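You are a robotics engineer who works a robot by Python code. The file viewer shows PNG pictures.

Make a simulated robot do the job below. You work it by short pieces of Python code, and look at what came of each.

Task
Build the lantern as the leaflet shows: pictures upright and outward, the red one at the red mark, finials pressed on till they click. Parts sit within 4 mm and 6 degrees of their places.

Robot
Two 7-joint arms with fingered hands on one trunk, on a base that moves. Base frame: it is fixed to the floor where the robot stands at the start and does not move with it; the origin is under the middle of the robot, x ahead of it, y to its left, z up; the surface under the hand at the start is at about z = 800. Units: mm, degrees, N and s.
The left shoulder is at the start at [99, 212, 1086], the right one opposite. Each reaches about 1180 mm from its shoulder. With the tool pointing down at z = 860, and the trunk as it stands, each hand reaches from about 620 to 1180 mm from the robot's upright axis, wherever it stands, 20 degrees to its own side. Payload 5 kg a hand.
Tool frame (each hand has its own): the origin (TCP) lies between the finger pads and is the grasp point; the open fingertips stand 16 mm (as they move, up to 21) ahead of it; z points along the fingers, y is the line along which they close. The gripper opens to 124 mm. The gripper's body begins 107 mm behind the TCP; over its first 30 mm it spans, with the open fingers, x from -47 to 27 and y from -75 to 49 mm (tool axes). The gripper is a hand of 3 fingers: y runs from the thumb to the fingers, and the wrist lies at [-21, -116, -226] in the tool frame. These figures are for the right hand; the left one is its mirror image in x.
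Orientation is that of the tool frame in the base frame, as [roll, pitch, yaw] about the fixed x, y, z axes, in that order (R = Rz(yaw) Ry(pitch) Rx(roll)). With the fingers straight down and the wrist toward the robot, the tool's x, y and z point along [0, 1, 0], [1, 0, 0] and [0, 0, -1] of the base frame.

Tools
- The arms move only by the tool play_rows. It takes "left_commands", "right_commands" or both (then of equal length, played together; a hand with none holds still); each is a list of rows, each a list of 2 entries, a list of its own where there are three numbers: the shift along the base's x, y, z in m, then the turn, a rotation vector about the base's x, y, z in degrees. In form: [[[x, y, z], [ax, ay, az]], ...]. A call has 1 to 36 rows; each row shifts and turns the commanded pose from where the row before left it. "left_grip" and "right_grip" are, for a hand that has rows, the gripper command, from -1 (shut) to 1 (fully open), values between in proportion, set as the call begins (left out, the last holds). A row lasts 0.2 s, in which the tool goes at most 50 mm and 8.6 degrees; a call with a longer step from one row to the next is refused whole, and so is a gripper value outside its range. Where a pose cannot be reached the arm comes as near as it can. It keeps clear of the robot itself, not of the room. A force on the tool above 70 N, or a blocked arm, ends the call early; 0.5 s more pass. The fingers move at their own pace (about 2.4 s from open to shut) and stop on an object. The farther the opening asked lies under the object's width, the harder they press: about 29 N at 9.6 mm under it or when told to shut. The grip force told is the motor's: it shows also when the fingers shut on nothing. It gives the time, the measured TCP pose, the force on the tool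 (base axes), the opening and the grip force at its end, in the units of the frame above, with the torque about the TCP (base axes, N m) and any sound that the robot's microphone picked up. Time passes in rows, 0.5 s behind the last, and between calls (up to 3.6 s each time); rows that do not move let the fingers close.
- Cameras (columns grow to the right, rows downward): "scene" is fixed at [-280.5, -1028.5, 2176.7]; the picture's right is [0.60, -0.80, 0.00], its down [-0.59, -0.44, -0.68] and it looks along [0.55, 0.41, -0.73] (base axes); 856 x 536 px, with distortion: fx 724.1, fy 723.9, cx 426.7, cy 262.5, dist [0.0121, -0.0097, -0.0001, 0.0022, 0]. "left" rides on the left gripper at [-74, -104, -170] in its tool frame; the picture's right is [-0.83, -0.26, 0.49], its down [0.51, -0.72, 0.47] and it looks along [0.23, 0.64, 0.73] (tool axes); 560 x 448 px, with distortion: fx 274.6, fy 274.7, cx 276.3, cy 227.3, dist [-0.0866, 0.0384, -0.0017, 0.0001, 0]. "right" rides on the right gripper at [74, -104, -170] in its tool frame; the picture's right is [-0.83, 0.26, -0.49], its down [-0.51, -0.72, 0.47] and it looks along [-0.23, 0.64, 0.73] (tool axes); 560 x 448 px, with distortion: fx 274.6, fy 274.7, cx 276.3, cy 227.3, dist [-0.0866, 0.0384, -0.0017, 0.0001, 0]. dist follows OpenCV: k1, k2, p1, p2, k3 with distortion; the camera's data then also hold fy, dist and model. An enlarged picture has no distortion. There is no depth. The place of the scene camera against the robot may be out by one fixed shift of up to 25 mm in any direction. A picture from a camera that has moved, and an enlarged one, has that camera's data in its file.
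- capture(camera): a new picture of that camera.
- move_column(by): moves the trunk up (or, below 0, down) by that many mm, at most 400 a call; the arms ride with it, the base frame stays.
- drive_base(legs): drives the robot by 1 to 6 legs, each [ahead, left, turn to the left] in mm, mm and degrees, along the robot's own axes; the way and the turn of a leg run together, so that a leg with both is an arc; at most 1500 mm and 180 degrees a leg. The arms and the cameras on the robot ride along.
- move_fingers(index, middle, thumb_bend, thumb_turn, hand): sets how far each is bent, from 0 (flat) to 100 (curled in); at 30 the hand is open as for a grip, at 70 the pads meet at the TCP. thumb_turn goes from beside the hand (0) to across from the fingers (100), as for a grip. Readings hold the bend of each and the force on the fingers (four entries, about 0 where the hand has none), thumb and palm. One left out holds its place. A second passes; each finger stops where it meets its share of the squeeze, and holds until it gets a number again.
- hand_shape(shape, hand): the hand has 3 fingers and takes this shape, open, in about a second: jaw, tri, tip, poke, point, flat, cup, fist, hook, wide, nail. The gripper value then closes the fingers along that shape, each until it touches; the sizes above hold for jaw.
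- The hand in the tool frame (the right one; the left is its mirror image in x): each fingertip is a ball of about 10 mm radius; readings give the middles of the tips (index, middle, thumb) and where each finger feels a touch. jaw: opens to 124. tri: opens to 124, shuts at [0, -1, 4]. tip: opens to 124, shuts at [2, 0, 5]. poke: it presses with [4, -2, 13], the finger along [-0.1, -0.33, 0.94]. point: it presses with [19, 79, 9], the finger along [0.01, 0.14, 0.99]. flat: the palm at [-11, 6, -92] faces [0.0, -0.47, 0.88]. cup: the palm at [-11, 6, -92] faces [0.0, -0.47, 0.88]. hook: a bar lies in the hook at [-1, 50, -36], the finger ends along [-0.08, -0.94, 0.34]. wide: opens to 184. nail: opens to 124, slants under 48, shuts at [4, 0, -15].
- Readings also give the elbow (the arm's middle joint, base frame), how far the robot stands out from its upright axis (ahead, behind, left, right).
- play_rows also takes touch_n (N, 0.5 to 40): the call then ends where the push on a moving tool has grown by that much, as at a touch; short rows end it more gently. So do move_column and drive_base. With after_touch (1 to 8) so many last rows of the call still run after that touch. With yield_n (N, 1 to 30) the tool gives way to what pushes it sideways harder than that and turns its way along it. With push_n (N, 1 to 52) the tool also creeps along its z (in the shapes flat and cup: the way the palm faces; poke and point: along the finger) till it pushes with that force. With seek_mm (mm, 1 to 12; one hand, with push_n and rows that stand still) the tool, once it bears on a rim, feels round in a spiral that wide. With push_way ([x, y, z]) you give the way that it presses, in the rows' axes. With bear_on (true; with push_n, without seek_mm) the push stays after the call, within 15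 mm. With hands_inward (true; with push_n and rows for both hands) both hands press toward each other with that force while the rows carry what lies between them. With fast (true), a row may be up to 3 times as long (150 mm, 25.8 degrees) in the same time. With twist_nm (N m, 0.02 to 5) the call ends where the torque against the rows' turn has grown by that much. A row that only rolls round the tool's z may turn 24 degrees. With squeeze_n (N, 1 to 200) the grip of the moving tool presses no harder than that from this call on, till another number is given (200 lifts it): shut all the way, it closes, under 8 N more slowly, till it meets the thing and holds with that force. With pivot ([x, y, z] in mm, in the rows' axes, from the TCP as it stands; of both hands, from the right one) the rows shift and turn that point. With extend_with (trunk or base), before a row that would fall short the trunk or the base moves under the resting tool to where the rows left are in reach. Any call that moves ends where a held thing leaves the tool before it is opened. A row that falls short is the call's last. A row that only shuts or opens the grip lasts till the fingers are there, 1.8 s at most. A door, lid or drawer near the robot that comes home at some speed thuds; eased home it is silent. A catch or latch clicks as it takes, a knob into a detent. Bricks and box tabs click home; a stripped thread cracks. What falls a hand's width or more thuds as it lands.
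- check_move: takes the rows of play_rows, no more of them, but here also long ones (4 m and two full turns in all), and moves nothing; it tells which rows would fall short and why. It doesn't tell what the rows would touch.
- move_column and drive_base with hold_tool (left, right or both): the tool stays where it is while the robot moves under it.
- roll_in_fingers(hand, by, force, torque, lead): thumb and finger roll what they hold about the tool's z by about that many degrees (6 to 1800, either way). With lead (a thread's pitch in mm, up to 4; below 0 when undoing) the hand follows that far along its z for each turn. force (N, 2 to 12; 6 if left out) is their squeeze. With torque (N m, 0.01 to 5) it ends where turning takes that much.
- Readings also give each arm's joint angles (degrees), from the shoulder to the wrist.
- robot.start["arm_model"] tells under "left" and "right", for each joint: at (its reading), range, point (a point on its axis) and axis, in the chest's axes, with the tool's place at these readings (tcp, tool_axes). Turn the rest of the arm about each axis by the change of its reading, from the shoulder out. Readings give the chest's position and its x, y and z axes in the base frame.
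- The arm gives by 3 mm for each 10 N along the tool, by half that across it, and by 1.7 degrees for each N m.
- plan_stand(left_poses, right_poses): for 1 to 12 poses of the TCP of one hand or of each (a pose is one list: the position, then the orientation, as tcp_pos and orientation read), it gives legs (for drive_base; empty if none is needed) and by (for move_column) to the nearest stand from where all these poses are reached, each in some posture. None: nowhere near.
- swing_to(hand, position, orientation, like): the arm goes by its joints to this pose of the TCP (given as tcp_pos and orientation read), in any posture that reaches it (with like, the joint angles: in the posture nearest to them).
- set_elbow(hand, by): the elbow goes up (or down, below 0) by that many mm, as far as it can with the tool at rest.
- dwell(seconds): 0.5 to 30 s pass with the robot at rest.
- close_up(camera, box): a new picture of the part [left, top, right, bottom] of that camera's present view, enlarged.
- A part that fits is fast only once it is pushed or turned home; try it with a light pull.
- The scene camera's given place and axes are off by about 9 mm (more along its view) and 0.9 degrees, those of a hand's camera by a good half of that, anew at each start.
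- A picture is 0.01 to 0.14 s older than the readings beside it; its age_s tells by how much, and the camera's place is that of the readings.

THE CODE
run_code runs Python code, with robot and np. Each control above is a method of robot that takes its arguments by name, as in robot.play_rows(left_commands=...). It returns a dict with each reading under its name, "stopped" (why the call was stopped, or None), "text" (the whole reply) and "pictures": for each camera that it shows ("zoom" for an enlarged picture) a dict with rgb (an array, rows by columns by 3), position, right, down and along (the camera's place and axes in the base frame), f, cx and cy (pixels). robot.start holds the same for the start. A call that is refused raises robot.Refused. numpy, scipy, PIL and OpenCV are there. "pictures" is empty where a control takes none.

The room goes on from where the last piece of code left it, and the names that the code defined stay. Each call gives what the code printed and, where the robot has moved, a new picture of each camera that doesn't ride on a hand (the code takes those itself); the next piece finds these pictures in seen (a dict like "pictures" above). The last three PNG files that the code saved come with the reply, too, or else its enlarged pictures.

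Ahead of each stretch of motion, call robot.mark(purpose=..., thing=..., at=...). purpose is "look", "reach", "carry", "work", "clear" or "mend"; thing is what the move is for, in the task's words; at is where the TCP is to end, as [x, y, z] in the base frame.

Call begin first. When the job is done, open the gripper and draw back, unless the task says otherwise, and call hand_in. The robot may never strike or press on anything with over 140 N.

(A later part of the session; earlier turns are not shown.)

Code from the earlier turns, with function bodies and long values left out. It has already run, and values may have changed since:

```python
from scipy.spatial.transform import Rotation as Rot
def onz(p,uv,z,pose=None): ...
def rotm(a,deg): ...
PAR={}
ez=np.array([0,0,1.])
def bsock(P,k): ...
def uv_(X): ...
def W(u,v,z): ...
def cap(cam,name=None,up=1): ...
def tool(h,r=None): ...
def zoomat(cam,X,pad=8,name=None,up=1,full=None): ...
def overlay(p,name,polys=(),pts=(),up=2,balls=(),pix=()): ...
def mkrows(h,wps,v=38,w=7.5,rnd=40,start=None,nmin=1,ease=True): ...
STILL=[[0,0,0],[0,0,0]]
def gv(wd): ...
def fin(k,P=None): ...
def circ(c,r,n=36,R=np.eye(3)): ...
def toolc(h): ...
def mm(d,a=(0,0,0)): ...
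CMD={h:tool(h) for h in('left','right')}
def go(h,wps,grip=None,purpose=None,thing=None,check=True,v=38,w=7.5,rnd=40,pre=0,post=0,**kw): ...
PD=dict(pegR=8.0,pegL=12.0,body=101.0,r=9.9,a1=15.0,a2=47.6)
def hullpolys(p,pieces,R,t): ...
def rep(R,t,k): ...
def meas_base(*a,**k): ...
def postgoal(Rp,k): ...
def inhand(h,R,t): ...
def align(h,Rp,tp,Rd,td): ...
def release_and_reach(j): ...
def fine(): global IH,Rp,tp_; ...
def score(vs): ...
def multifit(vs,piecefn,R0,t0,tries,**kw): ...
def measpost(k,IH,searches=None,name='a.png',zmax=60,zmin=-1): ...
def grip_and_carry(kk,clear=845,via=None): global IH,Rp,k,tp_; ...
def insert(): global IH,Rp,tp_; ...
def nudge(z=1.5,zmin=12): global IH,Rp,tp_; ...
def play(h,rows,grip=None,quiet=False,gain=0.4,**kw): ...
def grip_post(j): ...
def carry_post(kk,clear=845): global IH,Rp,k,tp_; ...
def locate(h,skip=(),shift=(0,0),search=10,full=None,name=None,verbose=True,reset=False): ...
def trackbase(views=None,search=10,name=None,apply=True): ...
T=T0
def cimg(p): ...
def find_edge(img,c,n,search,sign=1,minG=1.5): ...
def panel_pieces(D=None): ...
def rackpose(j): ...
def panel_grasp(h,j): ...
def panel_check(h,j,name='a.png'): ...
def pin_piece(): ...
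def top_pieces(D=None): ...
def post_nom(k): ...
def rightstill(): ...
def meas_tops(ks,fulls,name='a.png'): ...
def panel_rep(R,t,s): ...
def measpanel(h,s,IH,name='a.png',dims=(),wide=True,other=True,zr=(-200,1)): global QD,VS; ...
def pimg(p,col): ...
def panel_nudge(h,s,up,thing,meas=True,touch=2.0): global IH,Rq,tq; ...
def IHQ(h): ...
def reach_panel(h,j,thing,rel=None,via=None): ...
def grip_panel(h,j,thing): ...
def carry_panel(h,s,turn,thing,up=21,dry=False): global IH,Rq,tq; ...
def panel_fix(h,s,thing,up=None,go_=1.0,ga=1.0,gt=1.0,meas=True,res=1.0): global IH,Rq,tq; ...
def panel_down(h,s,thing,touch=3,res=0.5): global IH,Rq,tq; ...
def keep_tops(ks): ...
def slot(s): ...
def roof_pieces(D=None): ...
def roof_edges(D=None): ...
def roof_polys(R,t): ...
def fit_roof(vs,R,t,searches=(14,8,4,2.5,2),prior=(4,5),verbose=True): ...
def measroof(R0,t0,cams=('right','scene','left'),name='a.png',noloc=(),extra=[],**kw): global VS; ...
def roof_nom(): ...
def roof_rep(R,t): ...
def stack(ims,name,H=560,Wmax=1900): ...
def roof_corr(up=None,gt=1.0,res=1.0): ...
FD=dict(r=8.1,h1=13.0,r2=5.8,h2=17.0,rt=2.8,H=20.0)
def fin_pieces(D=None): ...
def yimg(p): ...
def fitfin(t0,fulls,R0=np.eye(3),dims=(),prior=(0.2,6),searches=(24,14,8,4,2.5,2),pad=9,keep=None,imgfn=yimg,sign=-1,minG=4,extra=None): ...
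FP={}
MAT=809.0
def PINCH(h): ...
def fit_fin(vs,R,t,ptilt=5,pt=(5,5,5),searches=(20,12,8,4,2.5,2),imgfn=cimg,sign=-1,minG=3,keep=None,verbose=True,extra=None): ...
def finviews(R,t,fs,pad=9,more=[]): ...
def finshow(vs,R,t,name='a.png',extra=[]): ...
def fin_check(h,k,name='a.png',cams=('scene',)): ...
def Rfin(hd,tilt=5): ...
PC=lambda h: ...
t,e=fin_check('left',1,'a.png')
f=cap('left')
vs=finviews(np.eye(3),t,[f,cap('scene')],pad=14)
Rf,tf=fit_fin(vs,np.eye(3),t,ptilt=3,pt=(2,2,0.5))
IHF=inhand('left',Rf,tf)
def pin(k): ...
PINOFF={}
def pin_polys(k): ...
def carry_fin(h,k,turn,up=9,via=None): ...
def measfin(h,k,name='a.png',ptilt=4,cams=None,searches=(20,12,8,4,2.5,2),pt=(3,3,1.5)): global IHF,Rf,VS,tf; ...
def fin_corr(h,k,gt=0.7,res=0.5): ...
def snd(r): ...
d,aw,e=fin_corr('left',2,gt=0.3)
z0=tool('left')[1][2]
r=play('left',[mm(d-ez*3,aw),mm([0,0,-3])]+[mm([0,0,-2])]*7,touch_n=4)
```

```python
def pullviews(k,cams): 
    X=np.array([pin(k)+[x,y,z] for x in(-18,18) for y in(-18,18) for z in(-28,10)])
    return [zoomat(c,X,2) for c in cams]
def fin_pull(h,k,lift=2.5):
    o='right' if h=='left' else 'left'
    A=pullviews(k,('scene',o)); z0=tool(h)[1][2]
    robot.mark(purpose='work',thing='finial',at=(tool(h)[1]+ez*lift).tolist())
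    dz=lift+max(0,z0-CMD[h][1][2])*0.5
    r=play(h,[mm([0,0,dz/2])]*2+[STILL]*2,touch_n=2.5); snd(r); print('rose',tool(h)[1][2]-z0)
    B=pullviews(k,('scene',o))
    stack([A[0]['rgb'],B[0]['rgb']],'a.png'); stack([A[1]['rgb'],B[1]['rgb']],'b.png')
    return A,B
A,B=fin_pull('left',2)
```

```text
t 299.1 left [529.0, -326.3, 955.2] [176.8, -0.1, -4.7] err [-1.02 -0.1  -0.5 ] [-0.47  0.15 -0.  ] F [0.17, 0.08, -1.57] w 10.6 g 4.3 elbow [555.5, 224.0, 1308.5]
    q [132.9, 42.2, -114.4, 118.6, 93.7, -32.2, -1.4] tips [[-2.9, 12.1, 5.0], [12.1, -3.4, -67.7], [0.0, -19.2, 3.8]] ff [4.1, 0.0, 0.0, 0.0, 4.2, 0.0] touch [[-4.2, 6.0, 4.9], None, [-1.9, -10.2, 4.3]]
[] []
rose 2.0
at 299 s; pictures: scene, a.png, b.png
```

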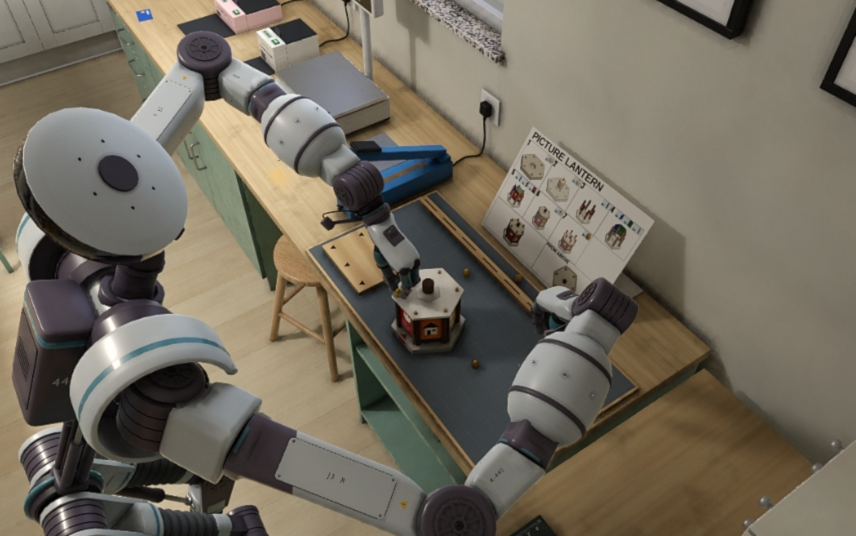

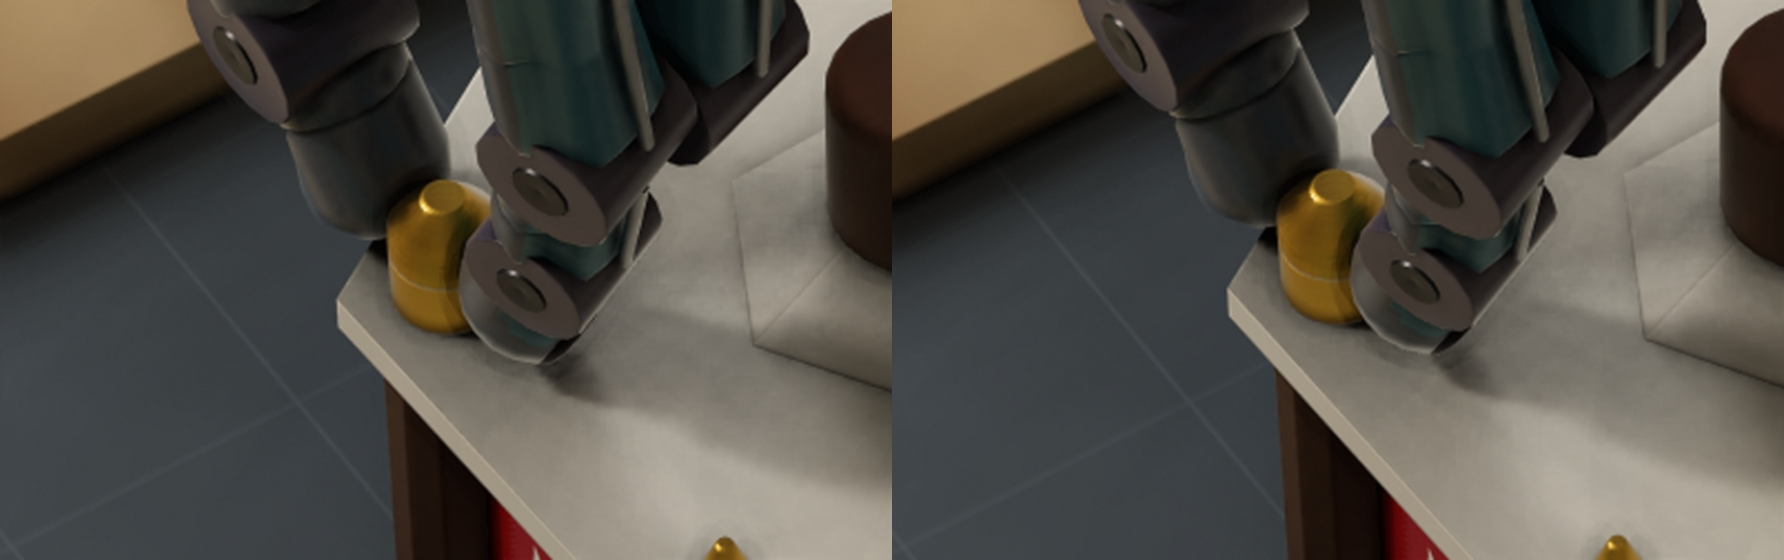

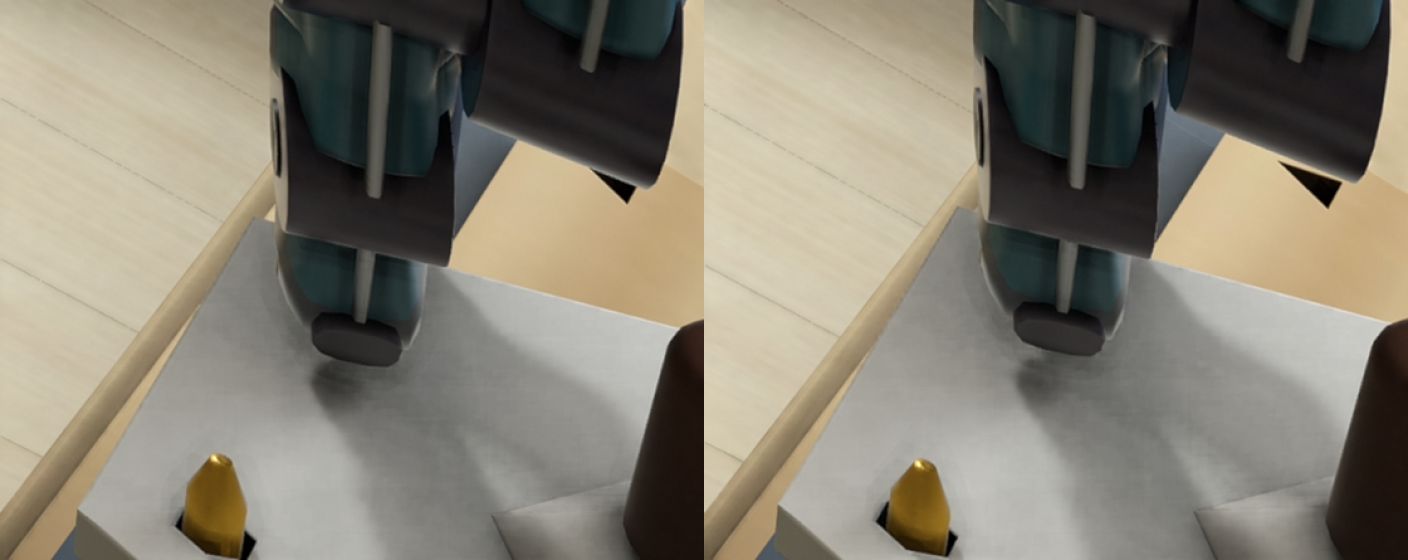

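```python
def fin_release(h,nxt,hd,z=985,lift=30):
    robot.mark(purpose='work',thing='finial',at=(tool(h)[1]-ez*2.5).tolist())
    r=play(h,[mm([0,0,-1.5])]*2,touch_n=4); snd(r)
    p0=CMD[h][1]; Rg=Rfin(hd,1.5); hv=np.r_[(nxt-Rg@PC(h))[:2],z]
    robot.mark(purpose='clear',thing='finial',at=hv.tolist())
    play(h,[STILL],grip=gv(30),quiet=True)
    return p0,Rg,hv
p0,Rg,hv=fin_release('left',FP[2],T-80)
m=p0+(hv-p0)*0.45; m[2]=1005
go('left',[(np.r_[p0[:2],1003],None),(m,None),(hv,Rg)],purpose='clear',thing='finial',rnd=20,v=36)
sc=cap('scene'); trackbase(search=5); pr=cap('right'); pl=cap('left'); locate('right',full=pr,search=8); locate('left',full=pl,search=8)
X=[pin(k)+[0,0,z] for k in range(6) for z in(-18,14)]
stack([overlay(zoomat(f['cam'],X,6,full=f),None,sum([pin_polys(k) for k in range(6)],[]),up=2) for f in (sc,pr)],'a.png',H=700)
ims=[]
for k,fs in((4,[pr,pl]),(5,[sc,pr]),(6,[sc,pl]),(3,[pl])):
    t0=np.r_[fin(k)[:2],MAT] if k!=6 else onz(sc,(519.5,277.5),MAT+12)-ez*12
    try:
        vs=finviews(np.eye(3),t0,fs); R,t=fit_fin(vs,np.eye(3),t0,ptilt=0.02,pt=(4,4,0.1),searches=(30,20,12,8,4,2.5,2)); FP[k]=t; print(k,t,uv_(t))
        ims+=[overlay(p,None,hullpolys(p,fin_pieces(),R,t)) for p in vs]
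    except Exception as ex: print(k,ex)
stack(ims[:4],'b.png'); stack(ims[4:],'c.png')
```

```text
t 299.8 left [530.0, -325.8, 953.3] [176.8, -0.1, -4.7] err [0.39 0.44 0.8 ] [-0.28  0.09 -0.  ] F [-0.5, -0.3, 1.2] w 10.7 g 4.0 elbow [553.8, 222.0, 1307.1]
    q [132.6, 42.2, -114.5, 118.6, 93.4, -32.0, -1.4] tips [[-2.9, 12.1, 5.0], [12.1, -3.4, -67.7], [0.0, -19.2, 3.8]] ff [4.3, 0.0, 0.0, 0.0, 4.9, 0.1] touch [[-4.1, 5.9, 4.9], None, [-1.5, -9.7, 5.0]]
[] []
t 303.8 left [766.4, -349.3, 984.1] [178.3, 0.1, -9.5] err [-0.01 -0.32 -0.9 ] [-0.18  0.13  0.09] F [-0.5, 0.3, 0.7] w 28.3 g 0.1 elbow [577.2, 147.1, 1253.8]
    q [121.9, 33.4, -99.5, 77.1, 122.2, -53.9, -46.6] tips [[-1.0, 26.1, 5.3], [13.5, -4.2, -57.1], [0.4, -25.4, 3.9]] ff [0.1, 0.0, 0.0, 0.1, 0.0, 0.1] touch None
base moved by [-0.06 -0.11  0.02] now [ 573.54 -371.42  -17.33] 115 105 0.37
  located right119 116 102 [ 0.05 -0.04 -0.01  0.23  0.72 -0.21] rms 0.27
  located left119 87 78 [-0.05  0.08  0.03 -0.51 -0.39  0.1 ] rms 0.37
fin fit [('right', 82, 78), ('left', 11, 8)]
4 [ 591.01 -673.23  809.01] [ 782.49 -436.17  809.01]
fin fit [('scene', 33, 29), ('right', 61, 56)]
5 [ 547.77 -523.84  809.  ] [ 691.67 -309.91  809.  ]
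fin fit [('scene', 5, 4), ('left', 19, 17)]
6 [ 827.19 -493.69  809.  ] [ 944.82 -187.84  809.  ]
fin fit [('left', 62, 58)]
3 [ 779.7  -621.24  809.  ] [ 942.83 -323.93  809.  ]
at 304 s; pictures: scene, a.png, b.png, c.png
```

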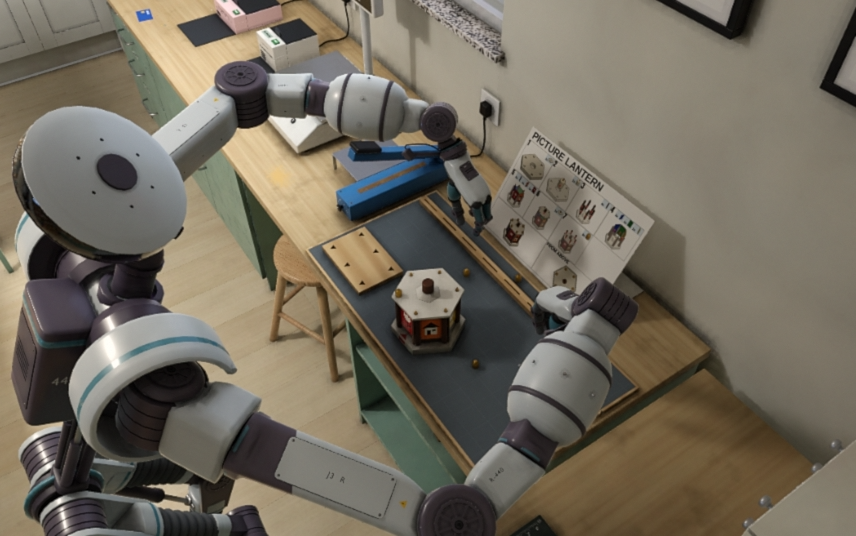

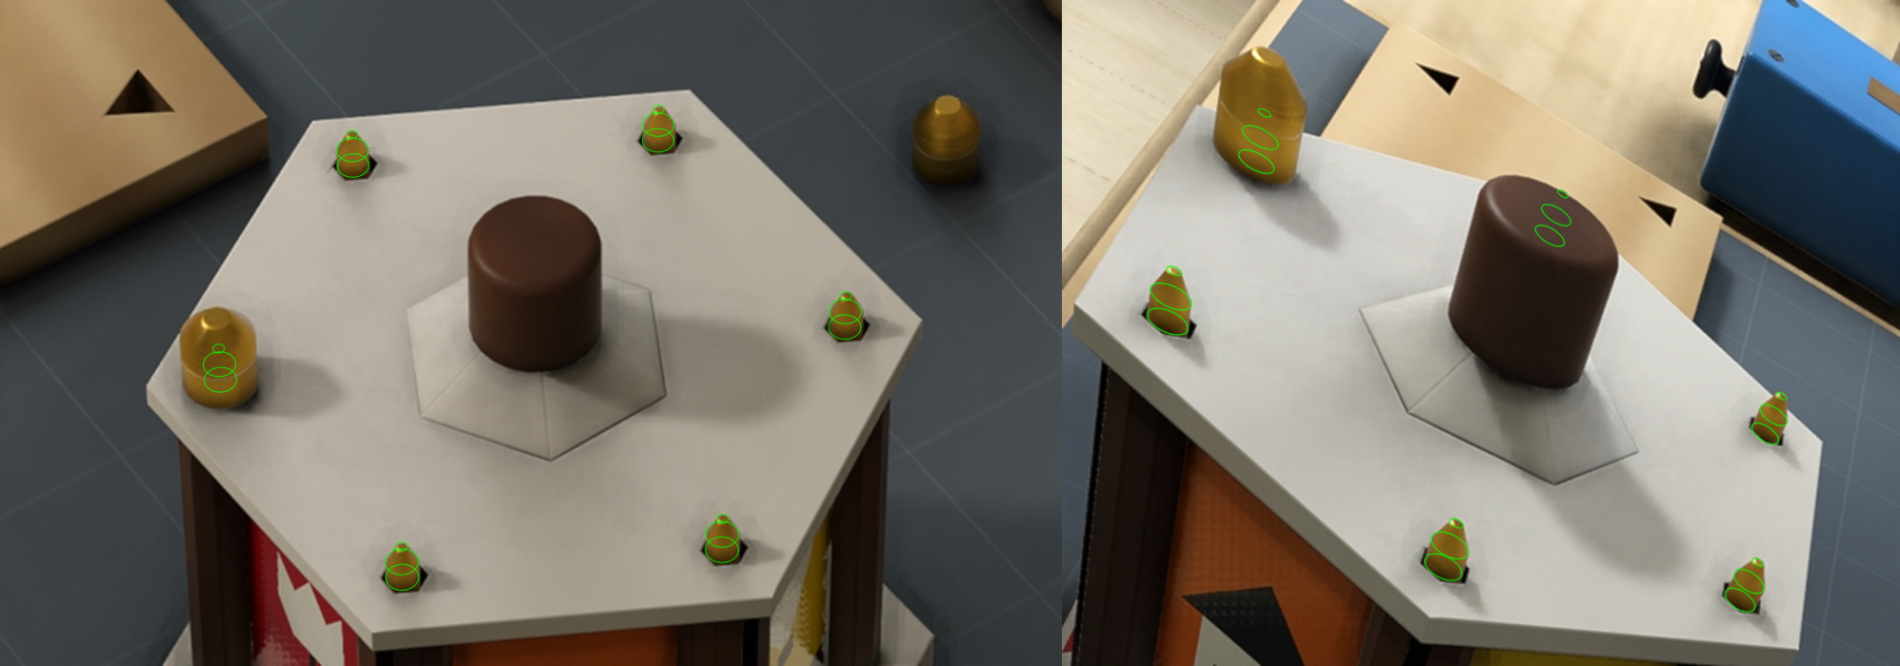

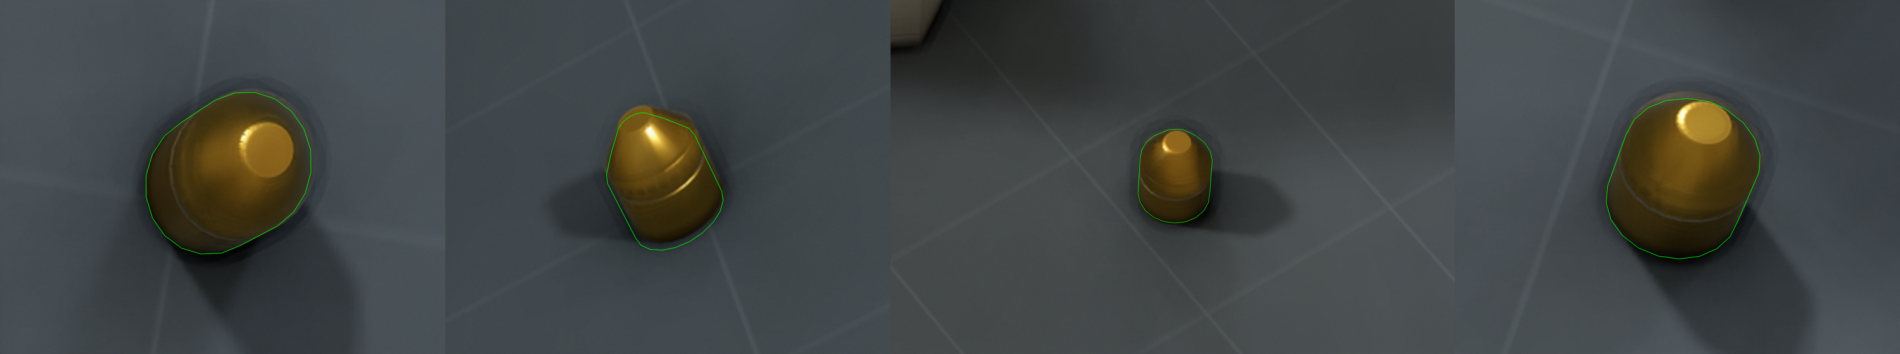

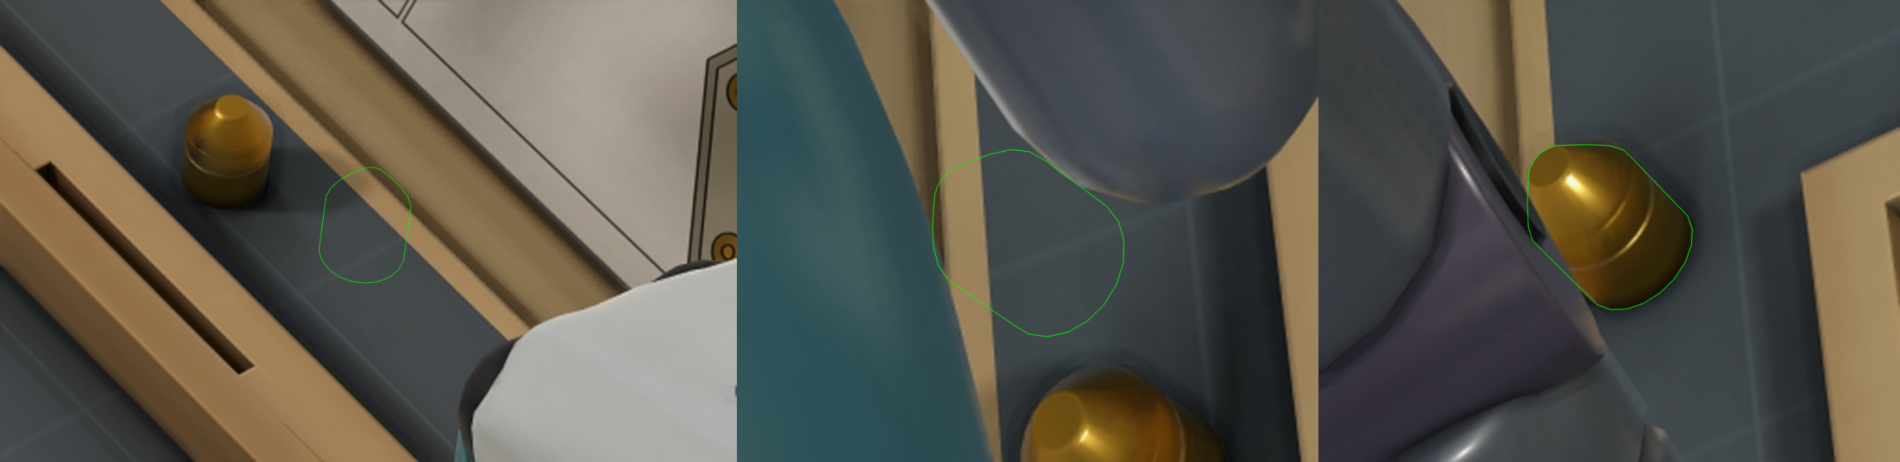

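```python
zq=zoomat('scene',fin_pieces()[0]+FP[6],9,full=sc); s_=zq['rgb'].shape[0]/462
t0=onz(zq,(231*s_,105*s_),MAT+20)-ez*20
vs=finviews(np.eye(3),t0,[sc,pl]); R,t=fit_fin(vs,np.eye(3),t0,ptilt=0.02,pt=(4,4,0.1)); FP[6]=t; print(t,uv_(t)); finshow(vs,R,t,'b.png')
def fin_reach(h,k,hd,shape=False,via=[]):
    Rg=Rfin(hd,1.5); g=FP[k]+ez*(13.2+9)-Rg@PC(h)
    robot.mark(purpose='reach',thing='finial',at=(g-ez*9).tolist())
    if shape: robot.hand_shape(shape='tip',hand=h)
    go(h,via+[(g,Rg)],grip=gv(30) if shape else None,v=20 if shape else 32,rnd=25)
    t,e=fin_check(h,k,cams=()); FP[k]=t
    return t
def fin_lower(h,k):
    Rc,tc=toolc(h); R0,p0=CMD[h]
    d=FP[k]+ez*13.0-(tc+Rc@PC(h))+(tool(h)[1]-p0)*0.7
    robot.mark(purpose='reach',thing='finial',at=(tool(h)[1]+d).tolist())
    r=play(h,[mm([d[0],d[1],d[2]*0.4]),mm([0,0,d[2]*0.35]),mm([0,0,d[2]*0.25])],touch_n=2.5)
    t,e=fin_check(h,k,cams=()); FP[k]=t; Rc,tc=toolc(h)
    tp=[Rc@np.array(x)+tc for x in r[h+'_fingertips']]
    print('tips over mat',round(tp[0][2]-MAT,1),round(tp[2][2]-MAT,1),'axis off pinch (tool)',Rc.T@(t+ez*13-(tp[0]+tp[2])/2))
t=fin_reach('right',4,T+75,shape=True)
```

```text
fin fit [('scene', 3, 3), ('left', 9, 9)]
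[ 827.33 -489.4   809.01] [ 943.51 -183.75  809.01]
t 307.2 right [590.5, -673.5, 834.5] [178.4, 0.2, 145.3] err [-1.41 -0.   -0.72] [-0.03 -0.22 -0.11] F [0.1, -0.5, 0.1] w 30.2 g 0.0 elbow [97.8, -749.2, 1046.8]
    q [81.0, 50.2, -51.6, 78.6, 98.8, -71.8, -60.1] tips [[2.4, 24.4, 4.8], [-12.9, -3.7, -57.3], [0.6, -25.4, 2.2]] ff [0.1, 0.0, 0.0, 0.0, 0.0, 0.0] touch None
fin fit [('right', 83, 76)]
finial [ 590.78 -673.04  809.02] off map [-0.23  0.19  0.  ] foot in tool [-0.66 -2.12 26.07]
at 307 s; pictures: scene, b.png, a.png
```

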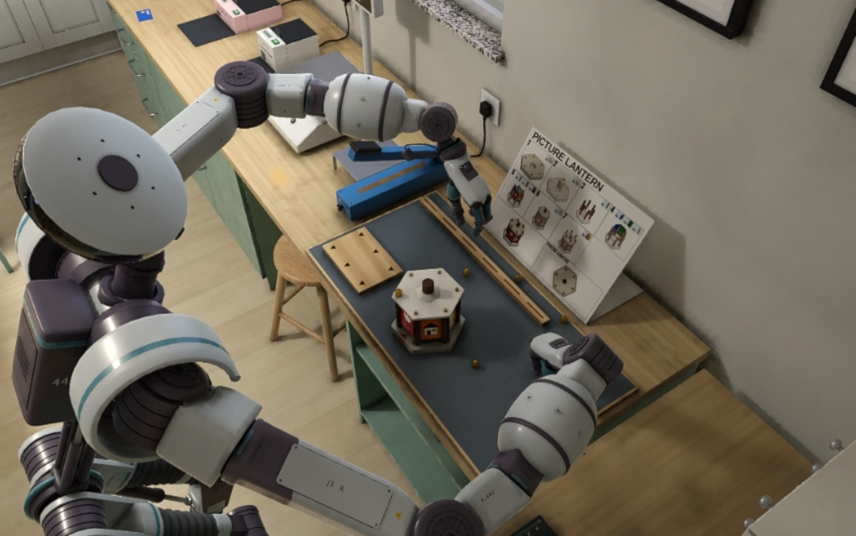

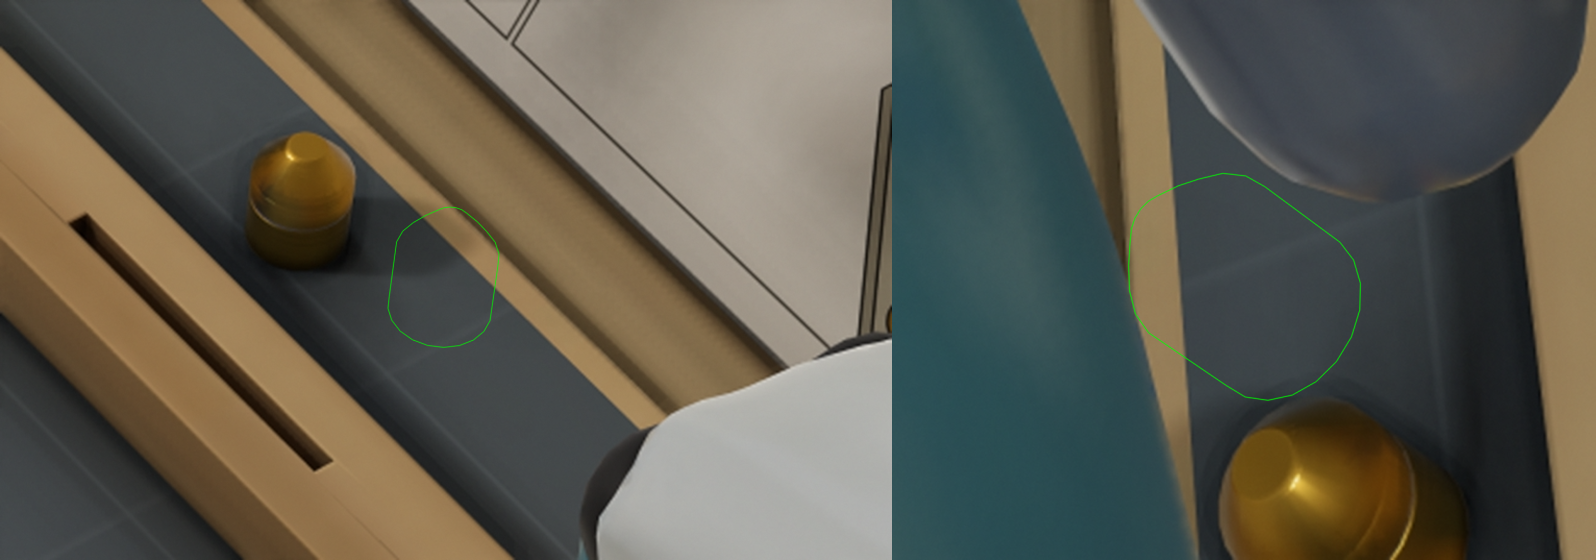

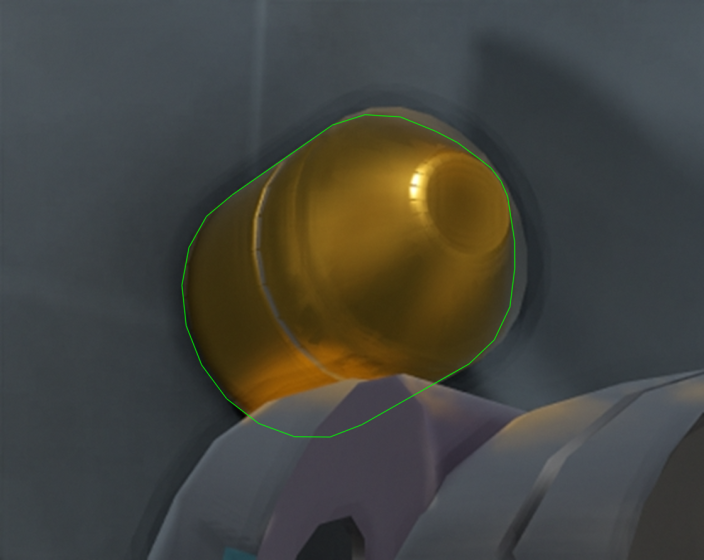

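```python
FD.update(r=7.95,h1=13.3,r2=5.6,h2=16.7)
fin_lower('right',4)
def fin_grip(h,k):
    global IHF,Rf,tf
    robot.mark(purpose='reach',thing='finial',at=tool(h)[1].tolist())
    r=play(h,[STILL]*4,grip=-1,squeeze_n=10)
    f=cap(h); locate(h,full=f,search=8,verbose=False)
    vs=finviews(np.eye(3),FP[k],[f],pad=14); Rf,tf=fit_fin(vs,np.eye(3),FP[k],ptilt=1,pt=(2,2,0.3)); finshow(vs,Rf,tf,'b.png')
    IHF=inhand(h,Rf,tf); print('in hand',IHF[1],np.degrees(IHF[0][:2,2])); return r
sc=cap('scene'); zq=zoomat('scene',[FP[6]+[0,0,10]],24,full=sc); m=yimg(zq)>70
from scipy import ndimage as ndi
overlay(zq,'c.png',[circ(FP[6],8)])
```

```text
t 308.6 right [591.1, -675.2, 826.2] [178.5, 0.2, 145.4] err [-0.4   0.1   0.67] [-0.1  -0.08  0.03] F [-0.6, -0.4, 0.2] w 30.1 g 0.0 elbow [100.5, -747.1, 1044.5]
    q [80.5, 50.0, -51.5, 78.1, 98.6, -71.5, -60.8] tips [[1.0, 25.2, 5.5], [-12.9, -3.7, -57.3], [0.6, -25.4, 2.2]] ff [0.0, 0.0, 0.0, 0.0, 0.1, 0.1] touch None
    STOP stopped in row 3 (right hand): the force on the tool changed by as much as was asked; the commanded pose now lies on the row's line, as far along as the tool got {}
fin fit [('right', 110, 108)]
finial [ 590.81 -673.22  809.03] off map [ 0.03 -0.18  0.01] foot in tool [ 0.56 -0.11 16.89]
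tips over mat 12.1 14.1 axis off pinch (tool) [-0.28  0.33  0.05]
at 309 s; pictures: scene, a.png, c.png
```

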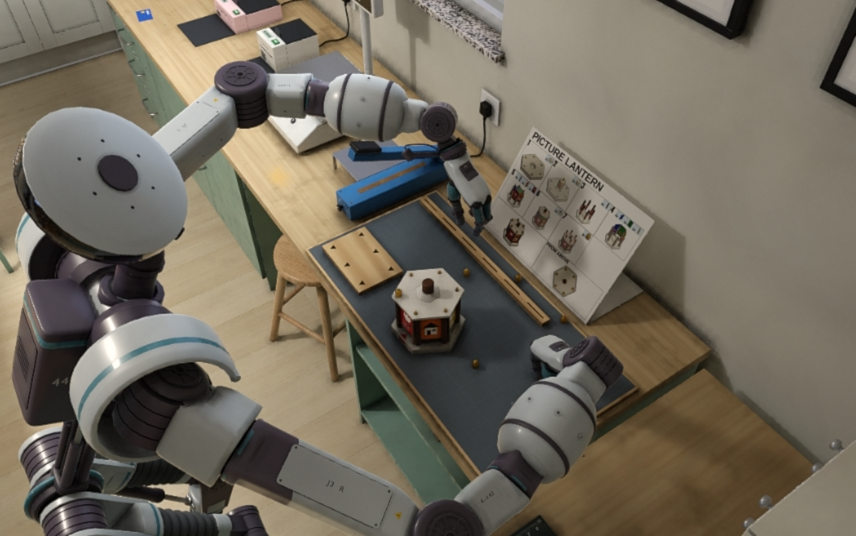

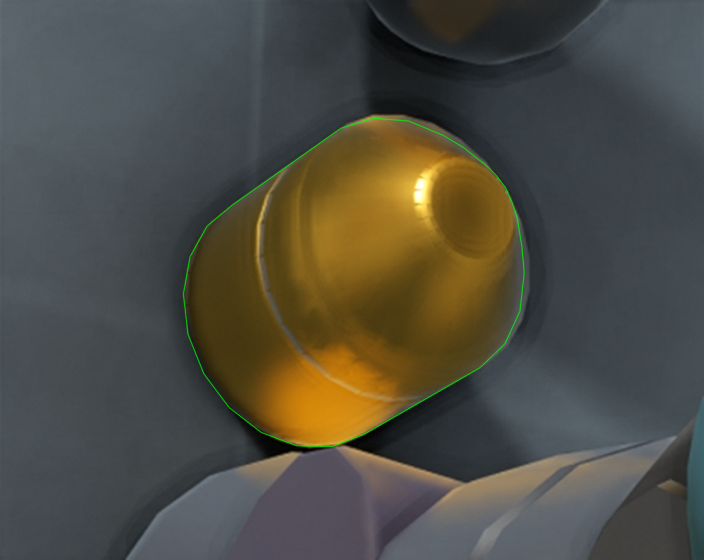

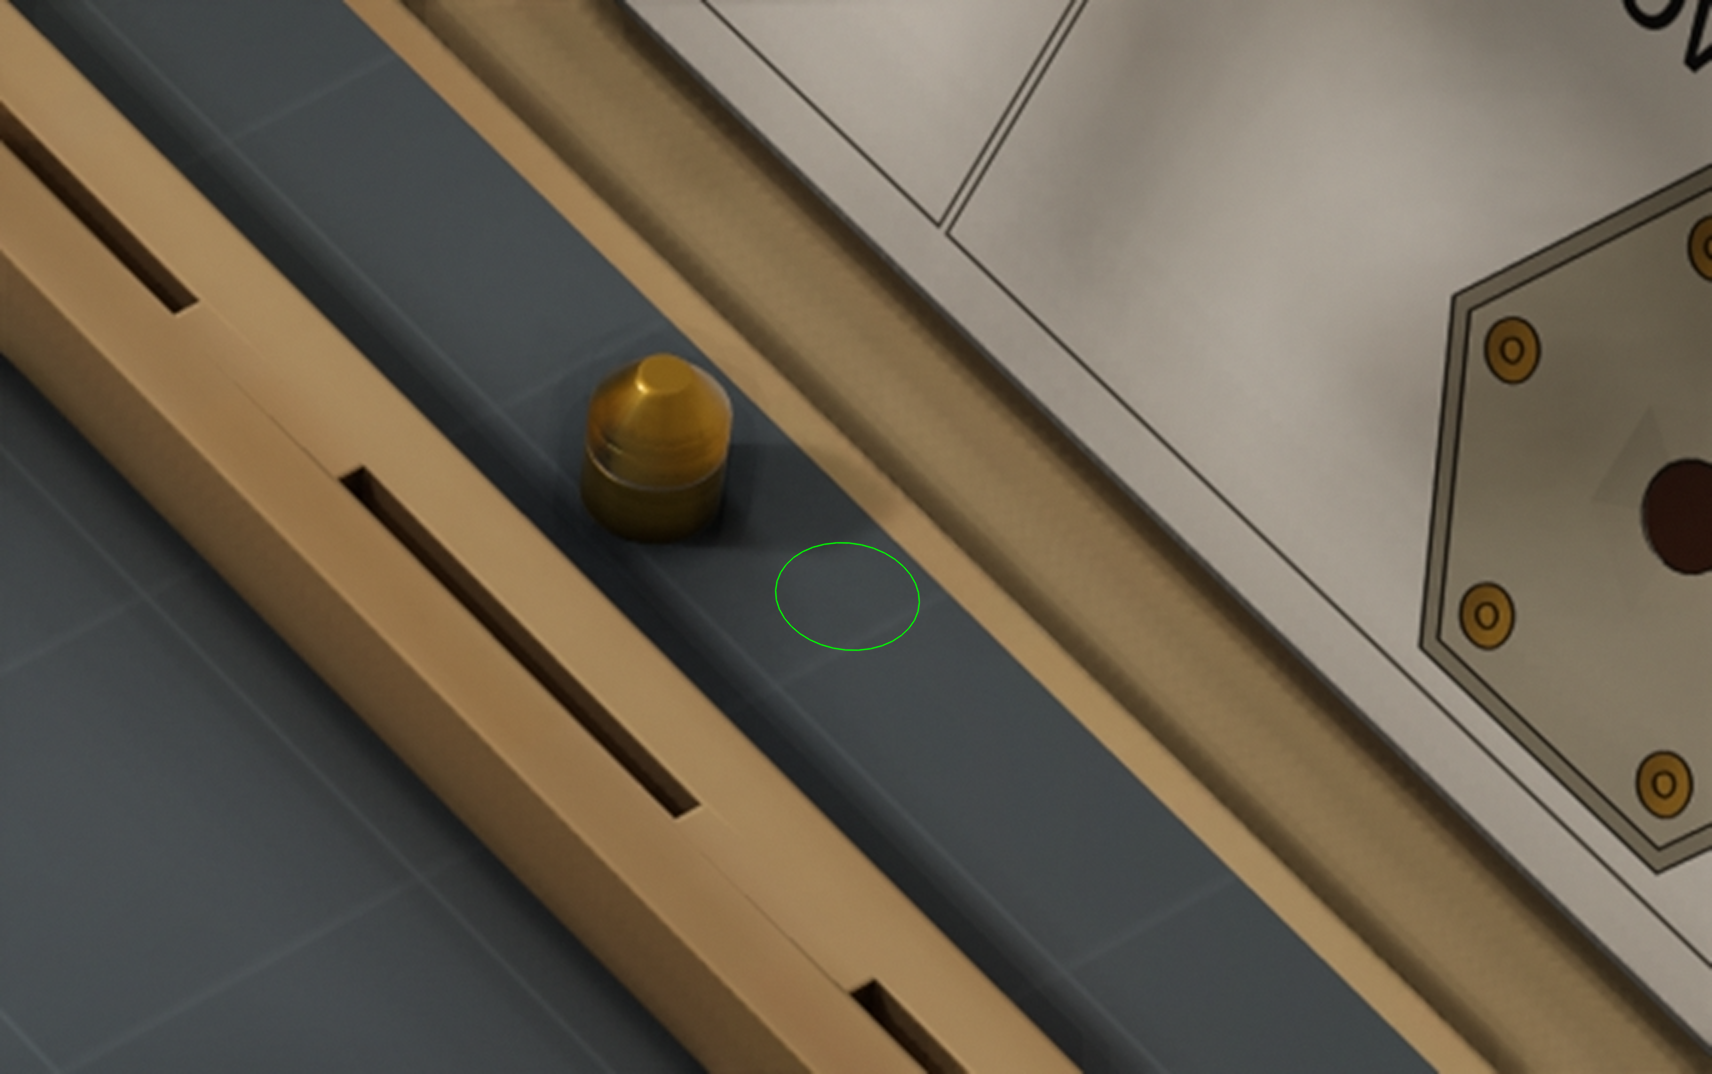

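```python
s_=zq['rgb'].shape[1]/1712; t0=onz(zq,(664*s_,376*s_),MAT+20)-ez*20; pl=cap('left'); locate('left',full=pl,search=8,verbose=False)
vs=finviews(np.eye(3),t0,[sc,pl]); R,t=fit_fin(vs,np.eye(3),t0,ptilt=0.02,pt=(4,4,0.1),searches=(8,4,2.5,2)); FP[6]=t; print(t,uv_(t)); finshow(vs,R,t,'c.png')
r=fin_grip('right',4); assert r['right_gripper_force']>3
r=carry_fin('right',3,0); measfin('right',3)
```

```text
fin fit [('scene', 2, 2), ('left', 21, 20)]
[ 825.62 -491.82  809.  ] [ 942.71 -186.6   809.  ]
t 310.5 right [591.1, -675.3, 826.0] [178.5, 0.1, 145.2] err [-0.24 -0.04 -0.2 ] [-0.04  0.01 -0.17] F [0.03, 0.24, 0.43] w 12.5 g 9.6 elbow [100.5, -747.1, 1044.5]
    q [80.5, 50.0, -51.5, 78.1, 98.6, -71.5, -60.8] tips [[3.4, 14.3, 4.2], [-12.4, -4.2, -68.1], [0.5, -17.1, 3.4]] ff [8.9, 0.0, 0.0, 0.0, 8.8, 0.1] touch [[1.8, 6.8, 5.1], None, [0.9, -9.0, 3.2]]
fin fit [('right', 66, 62)]
in hand [ 0.72 -0.85 16.61] [-0.16  2.1 ]
t 313.6 right [510.4, -385.6, 970.9] [178.6, 0.3, 145.3] err [ 0.38  0.34 -0.28] [-0.24 -0.1  -0.07] F [0.7, 0.3, -0.4] w 13.0 g 10.4 elbow [116.7, -751.7, 1066.4]
    q [86.0, 49.1, -54.8, 119.4, 85.2, -70.5, -14.1] tips [[3.4, 14.3, 4.2], [-12.4, -2.4, -72.2], [0.5, -17.1, 3.4]] ff [8.9, 0.0, 0.0, 0.0, 8.9, 0.1] touch [[1.9, 6.7, 5.4], None, [1.1, -9.8, 3.2]]
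fin fit [('right', 98, 92), ('left', 26, 21), ('scene', 26, 23)]
foot - pin tip [ 0.64 -0.07  8.91] lean [-0.18  1.12] in hand [ 0.33 -1.43 16.08] [0.51 2.26]
at 314 s; pictures: scene, c.png, b.png, a.png
```

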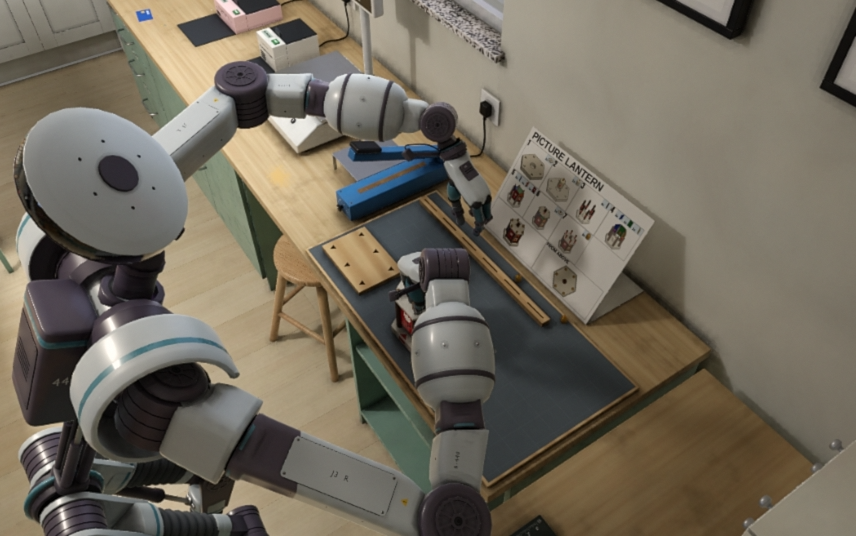

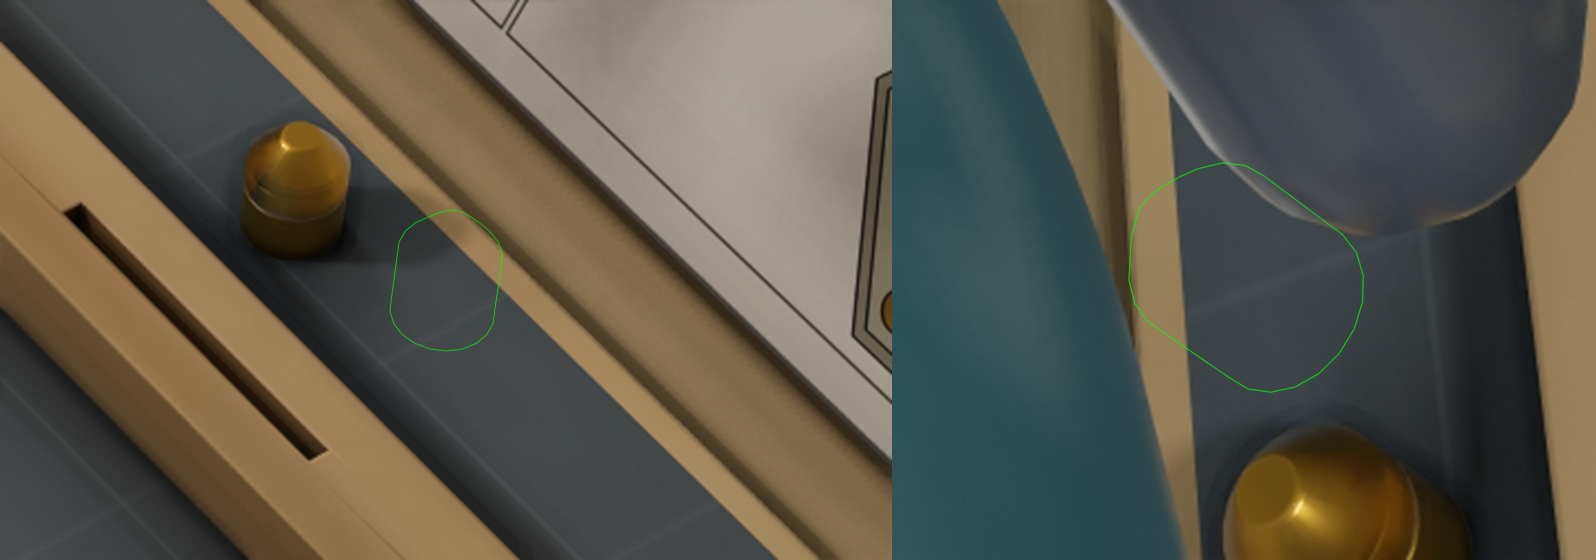

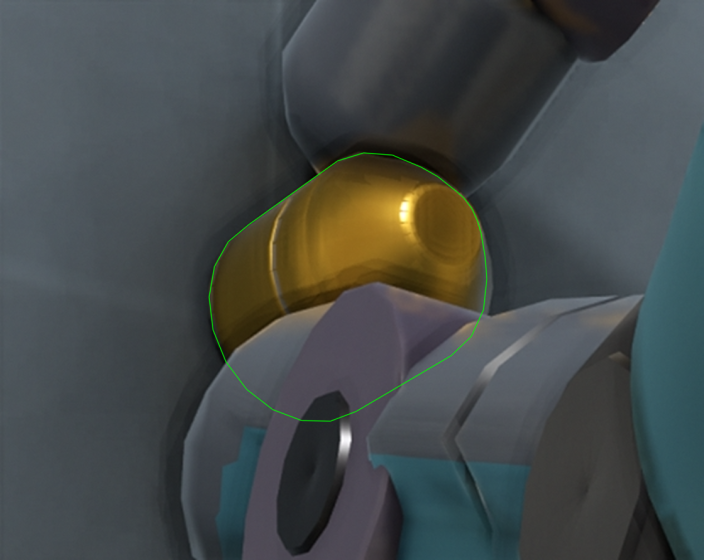

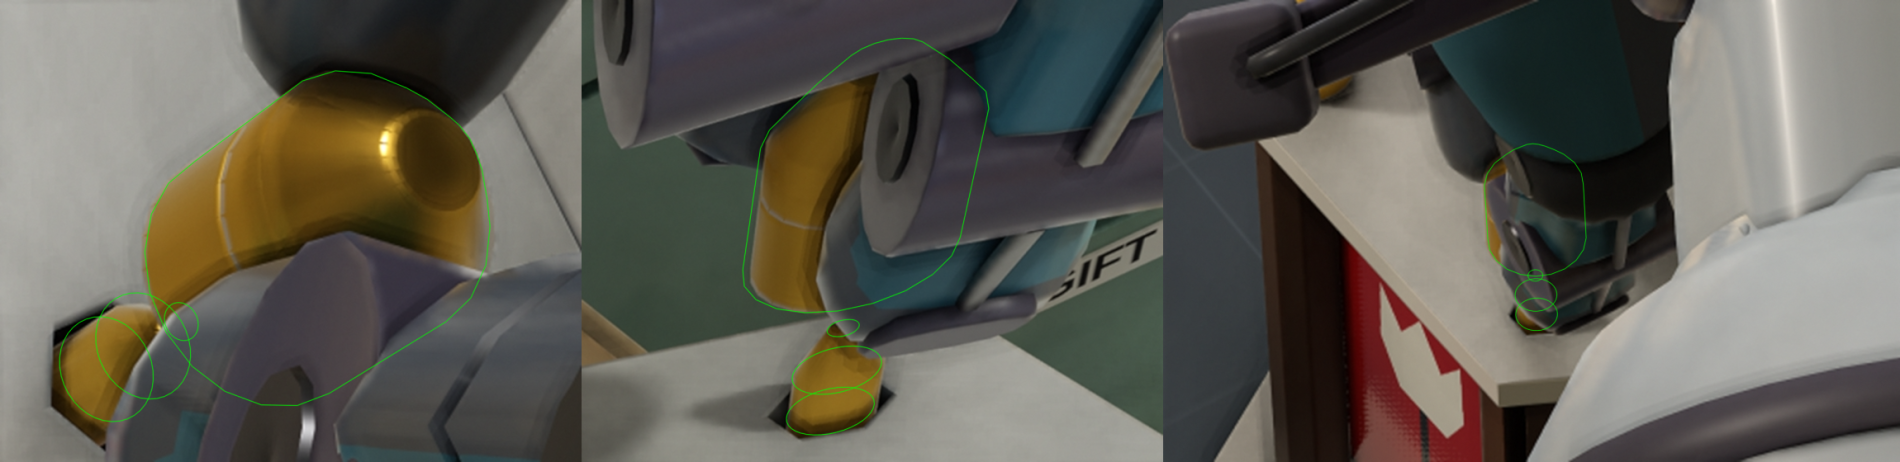

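```python
def fin_press(h,k,touch=5):
    d,aw,e=fin_corr(h,k,gt=0.3); z0=tool(h)[1][2]
    robot.mark(purpose='work',thing='finial',at=(tool(h)[1]+d-ez*(e[2]+10)).tolist())
    n=int(np.ceil((e[2]+10+2.5-7)/2))
    r=play(h,[mm(d-ez*3.5,aw),mm([0,0,-3.5])]+[mm([0,0,-2])]*n,touch_n=touch); snd(r)
    print('down',z0-tool(h)[1][2],'of',e[2]+10); measfin(h,k,'c.png'); return r.get('heard')
hd=fin_press('right',3)
```

```text
t 316.3 right [508.6, -385.1, 953.0] [178.3, -0.2, 145.3] err [-1.06  0.63  4.93] [ 0.05  0.13 -0.04] F [-0.4, -0.5, 1.6] w 11.8 g 10.3 elbow [112.5, -750.1, 1058.9]
    q [84.2, 49.3, -55.1, 119.1, 84.5, -69.3, -15.0] tips [[3.4, 14.3, 4.2], [-12.4, -2.4, -72.2], [0.1, -16.1, 3.4]] ff [9.3, 0.0, 0.0, 0.0, 9.6, 0.0] touch [[2.4, 6.8, 5.1], None, [1.6, -9.0, 3.8]]
    STOP stopped in row 10 (right hand): the force on the tool changed by as much as was asked; the commanded pose now lies on the row's line, as far along as the tool got {'heard': 'snap'}
[('heard', 'snap')] []
down 17.899999999999977 of 18.913391059276364
fin fit [('right', 99, 89), ('left', 13, 12), ('scene', 19, 14)]
foot - pin tip [-0.75  0.73 -9.  ] lean [-0.44  0.38] in hand [ 0.35 -1.36 16.15] [0.77 1.82]
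at 316 s; pictures: scene, c.png
```

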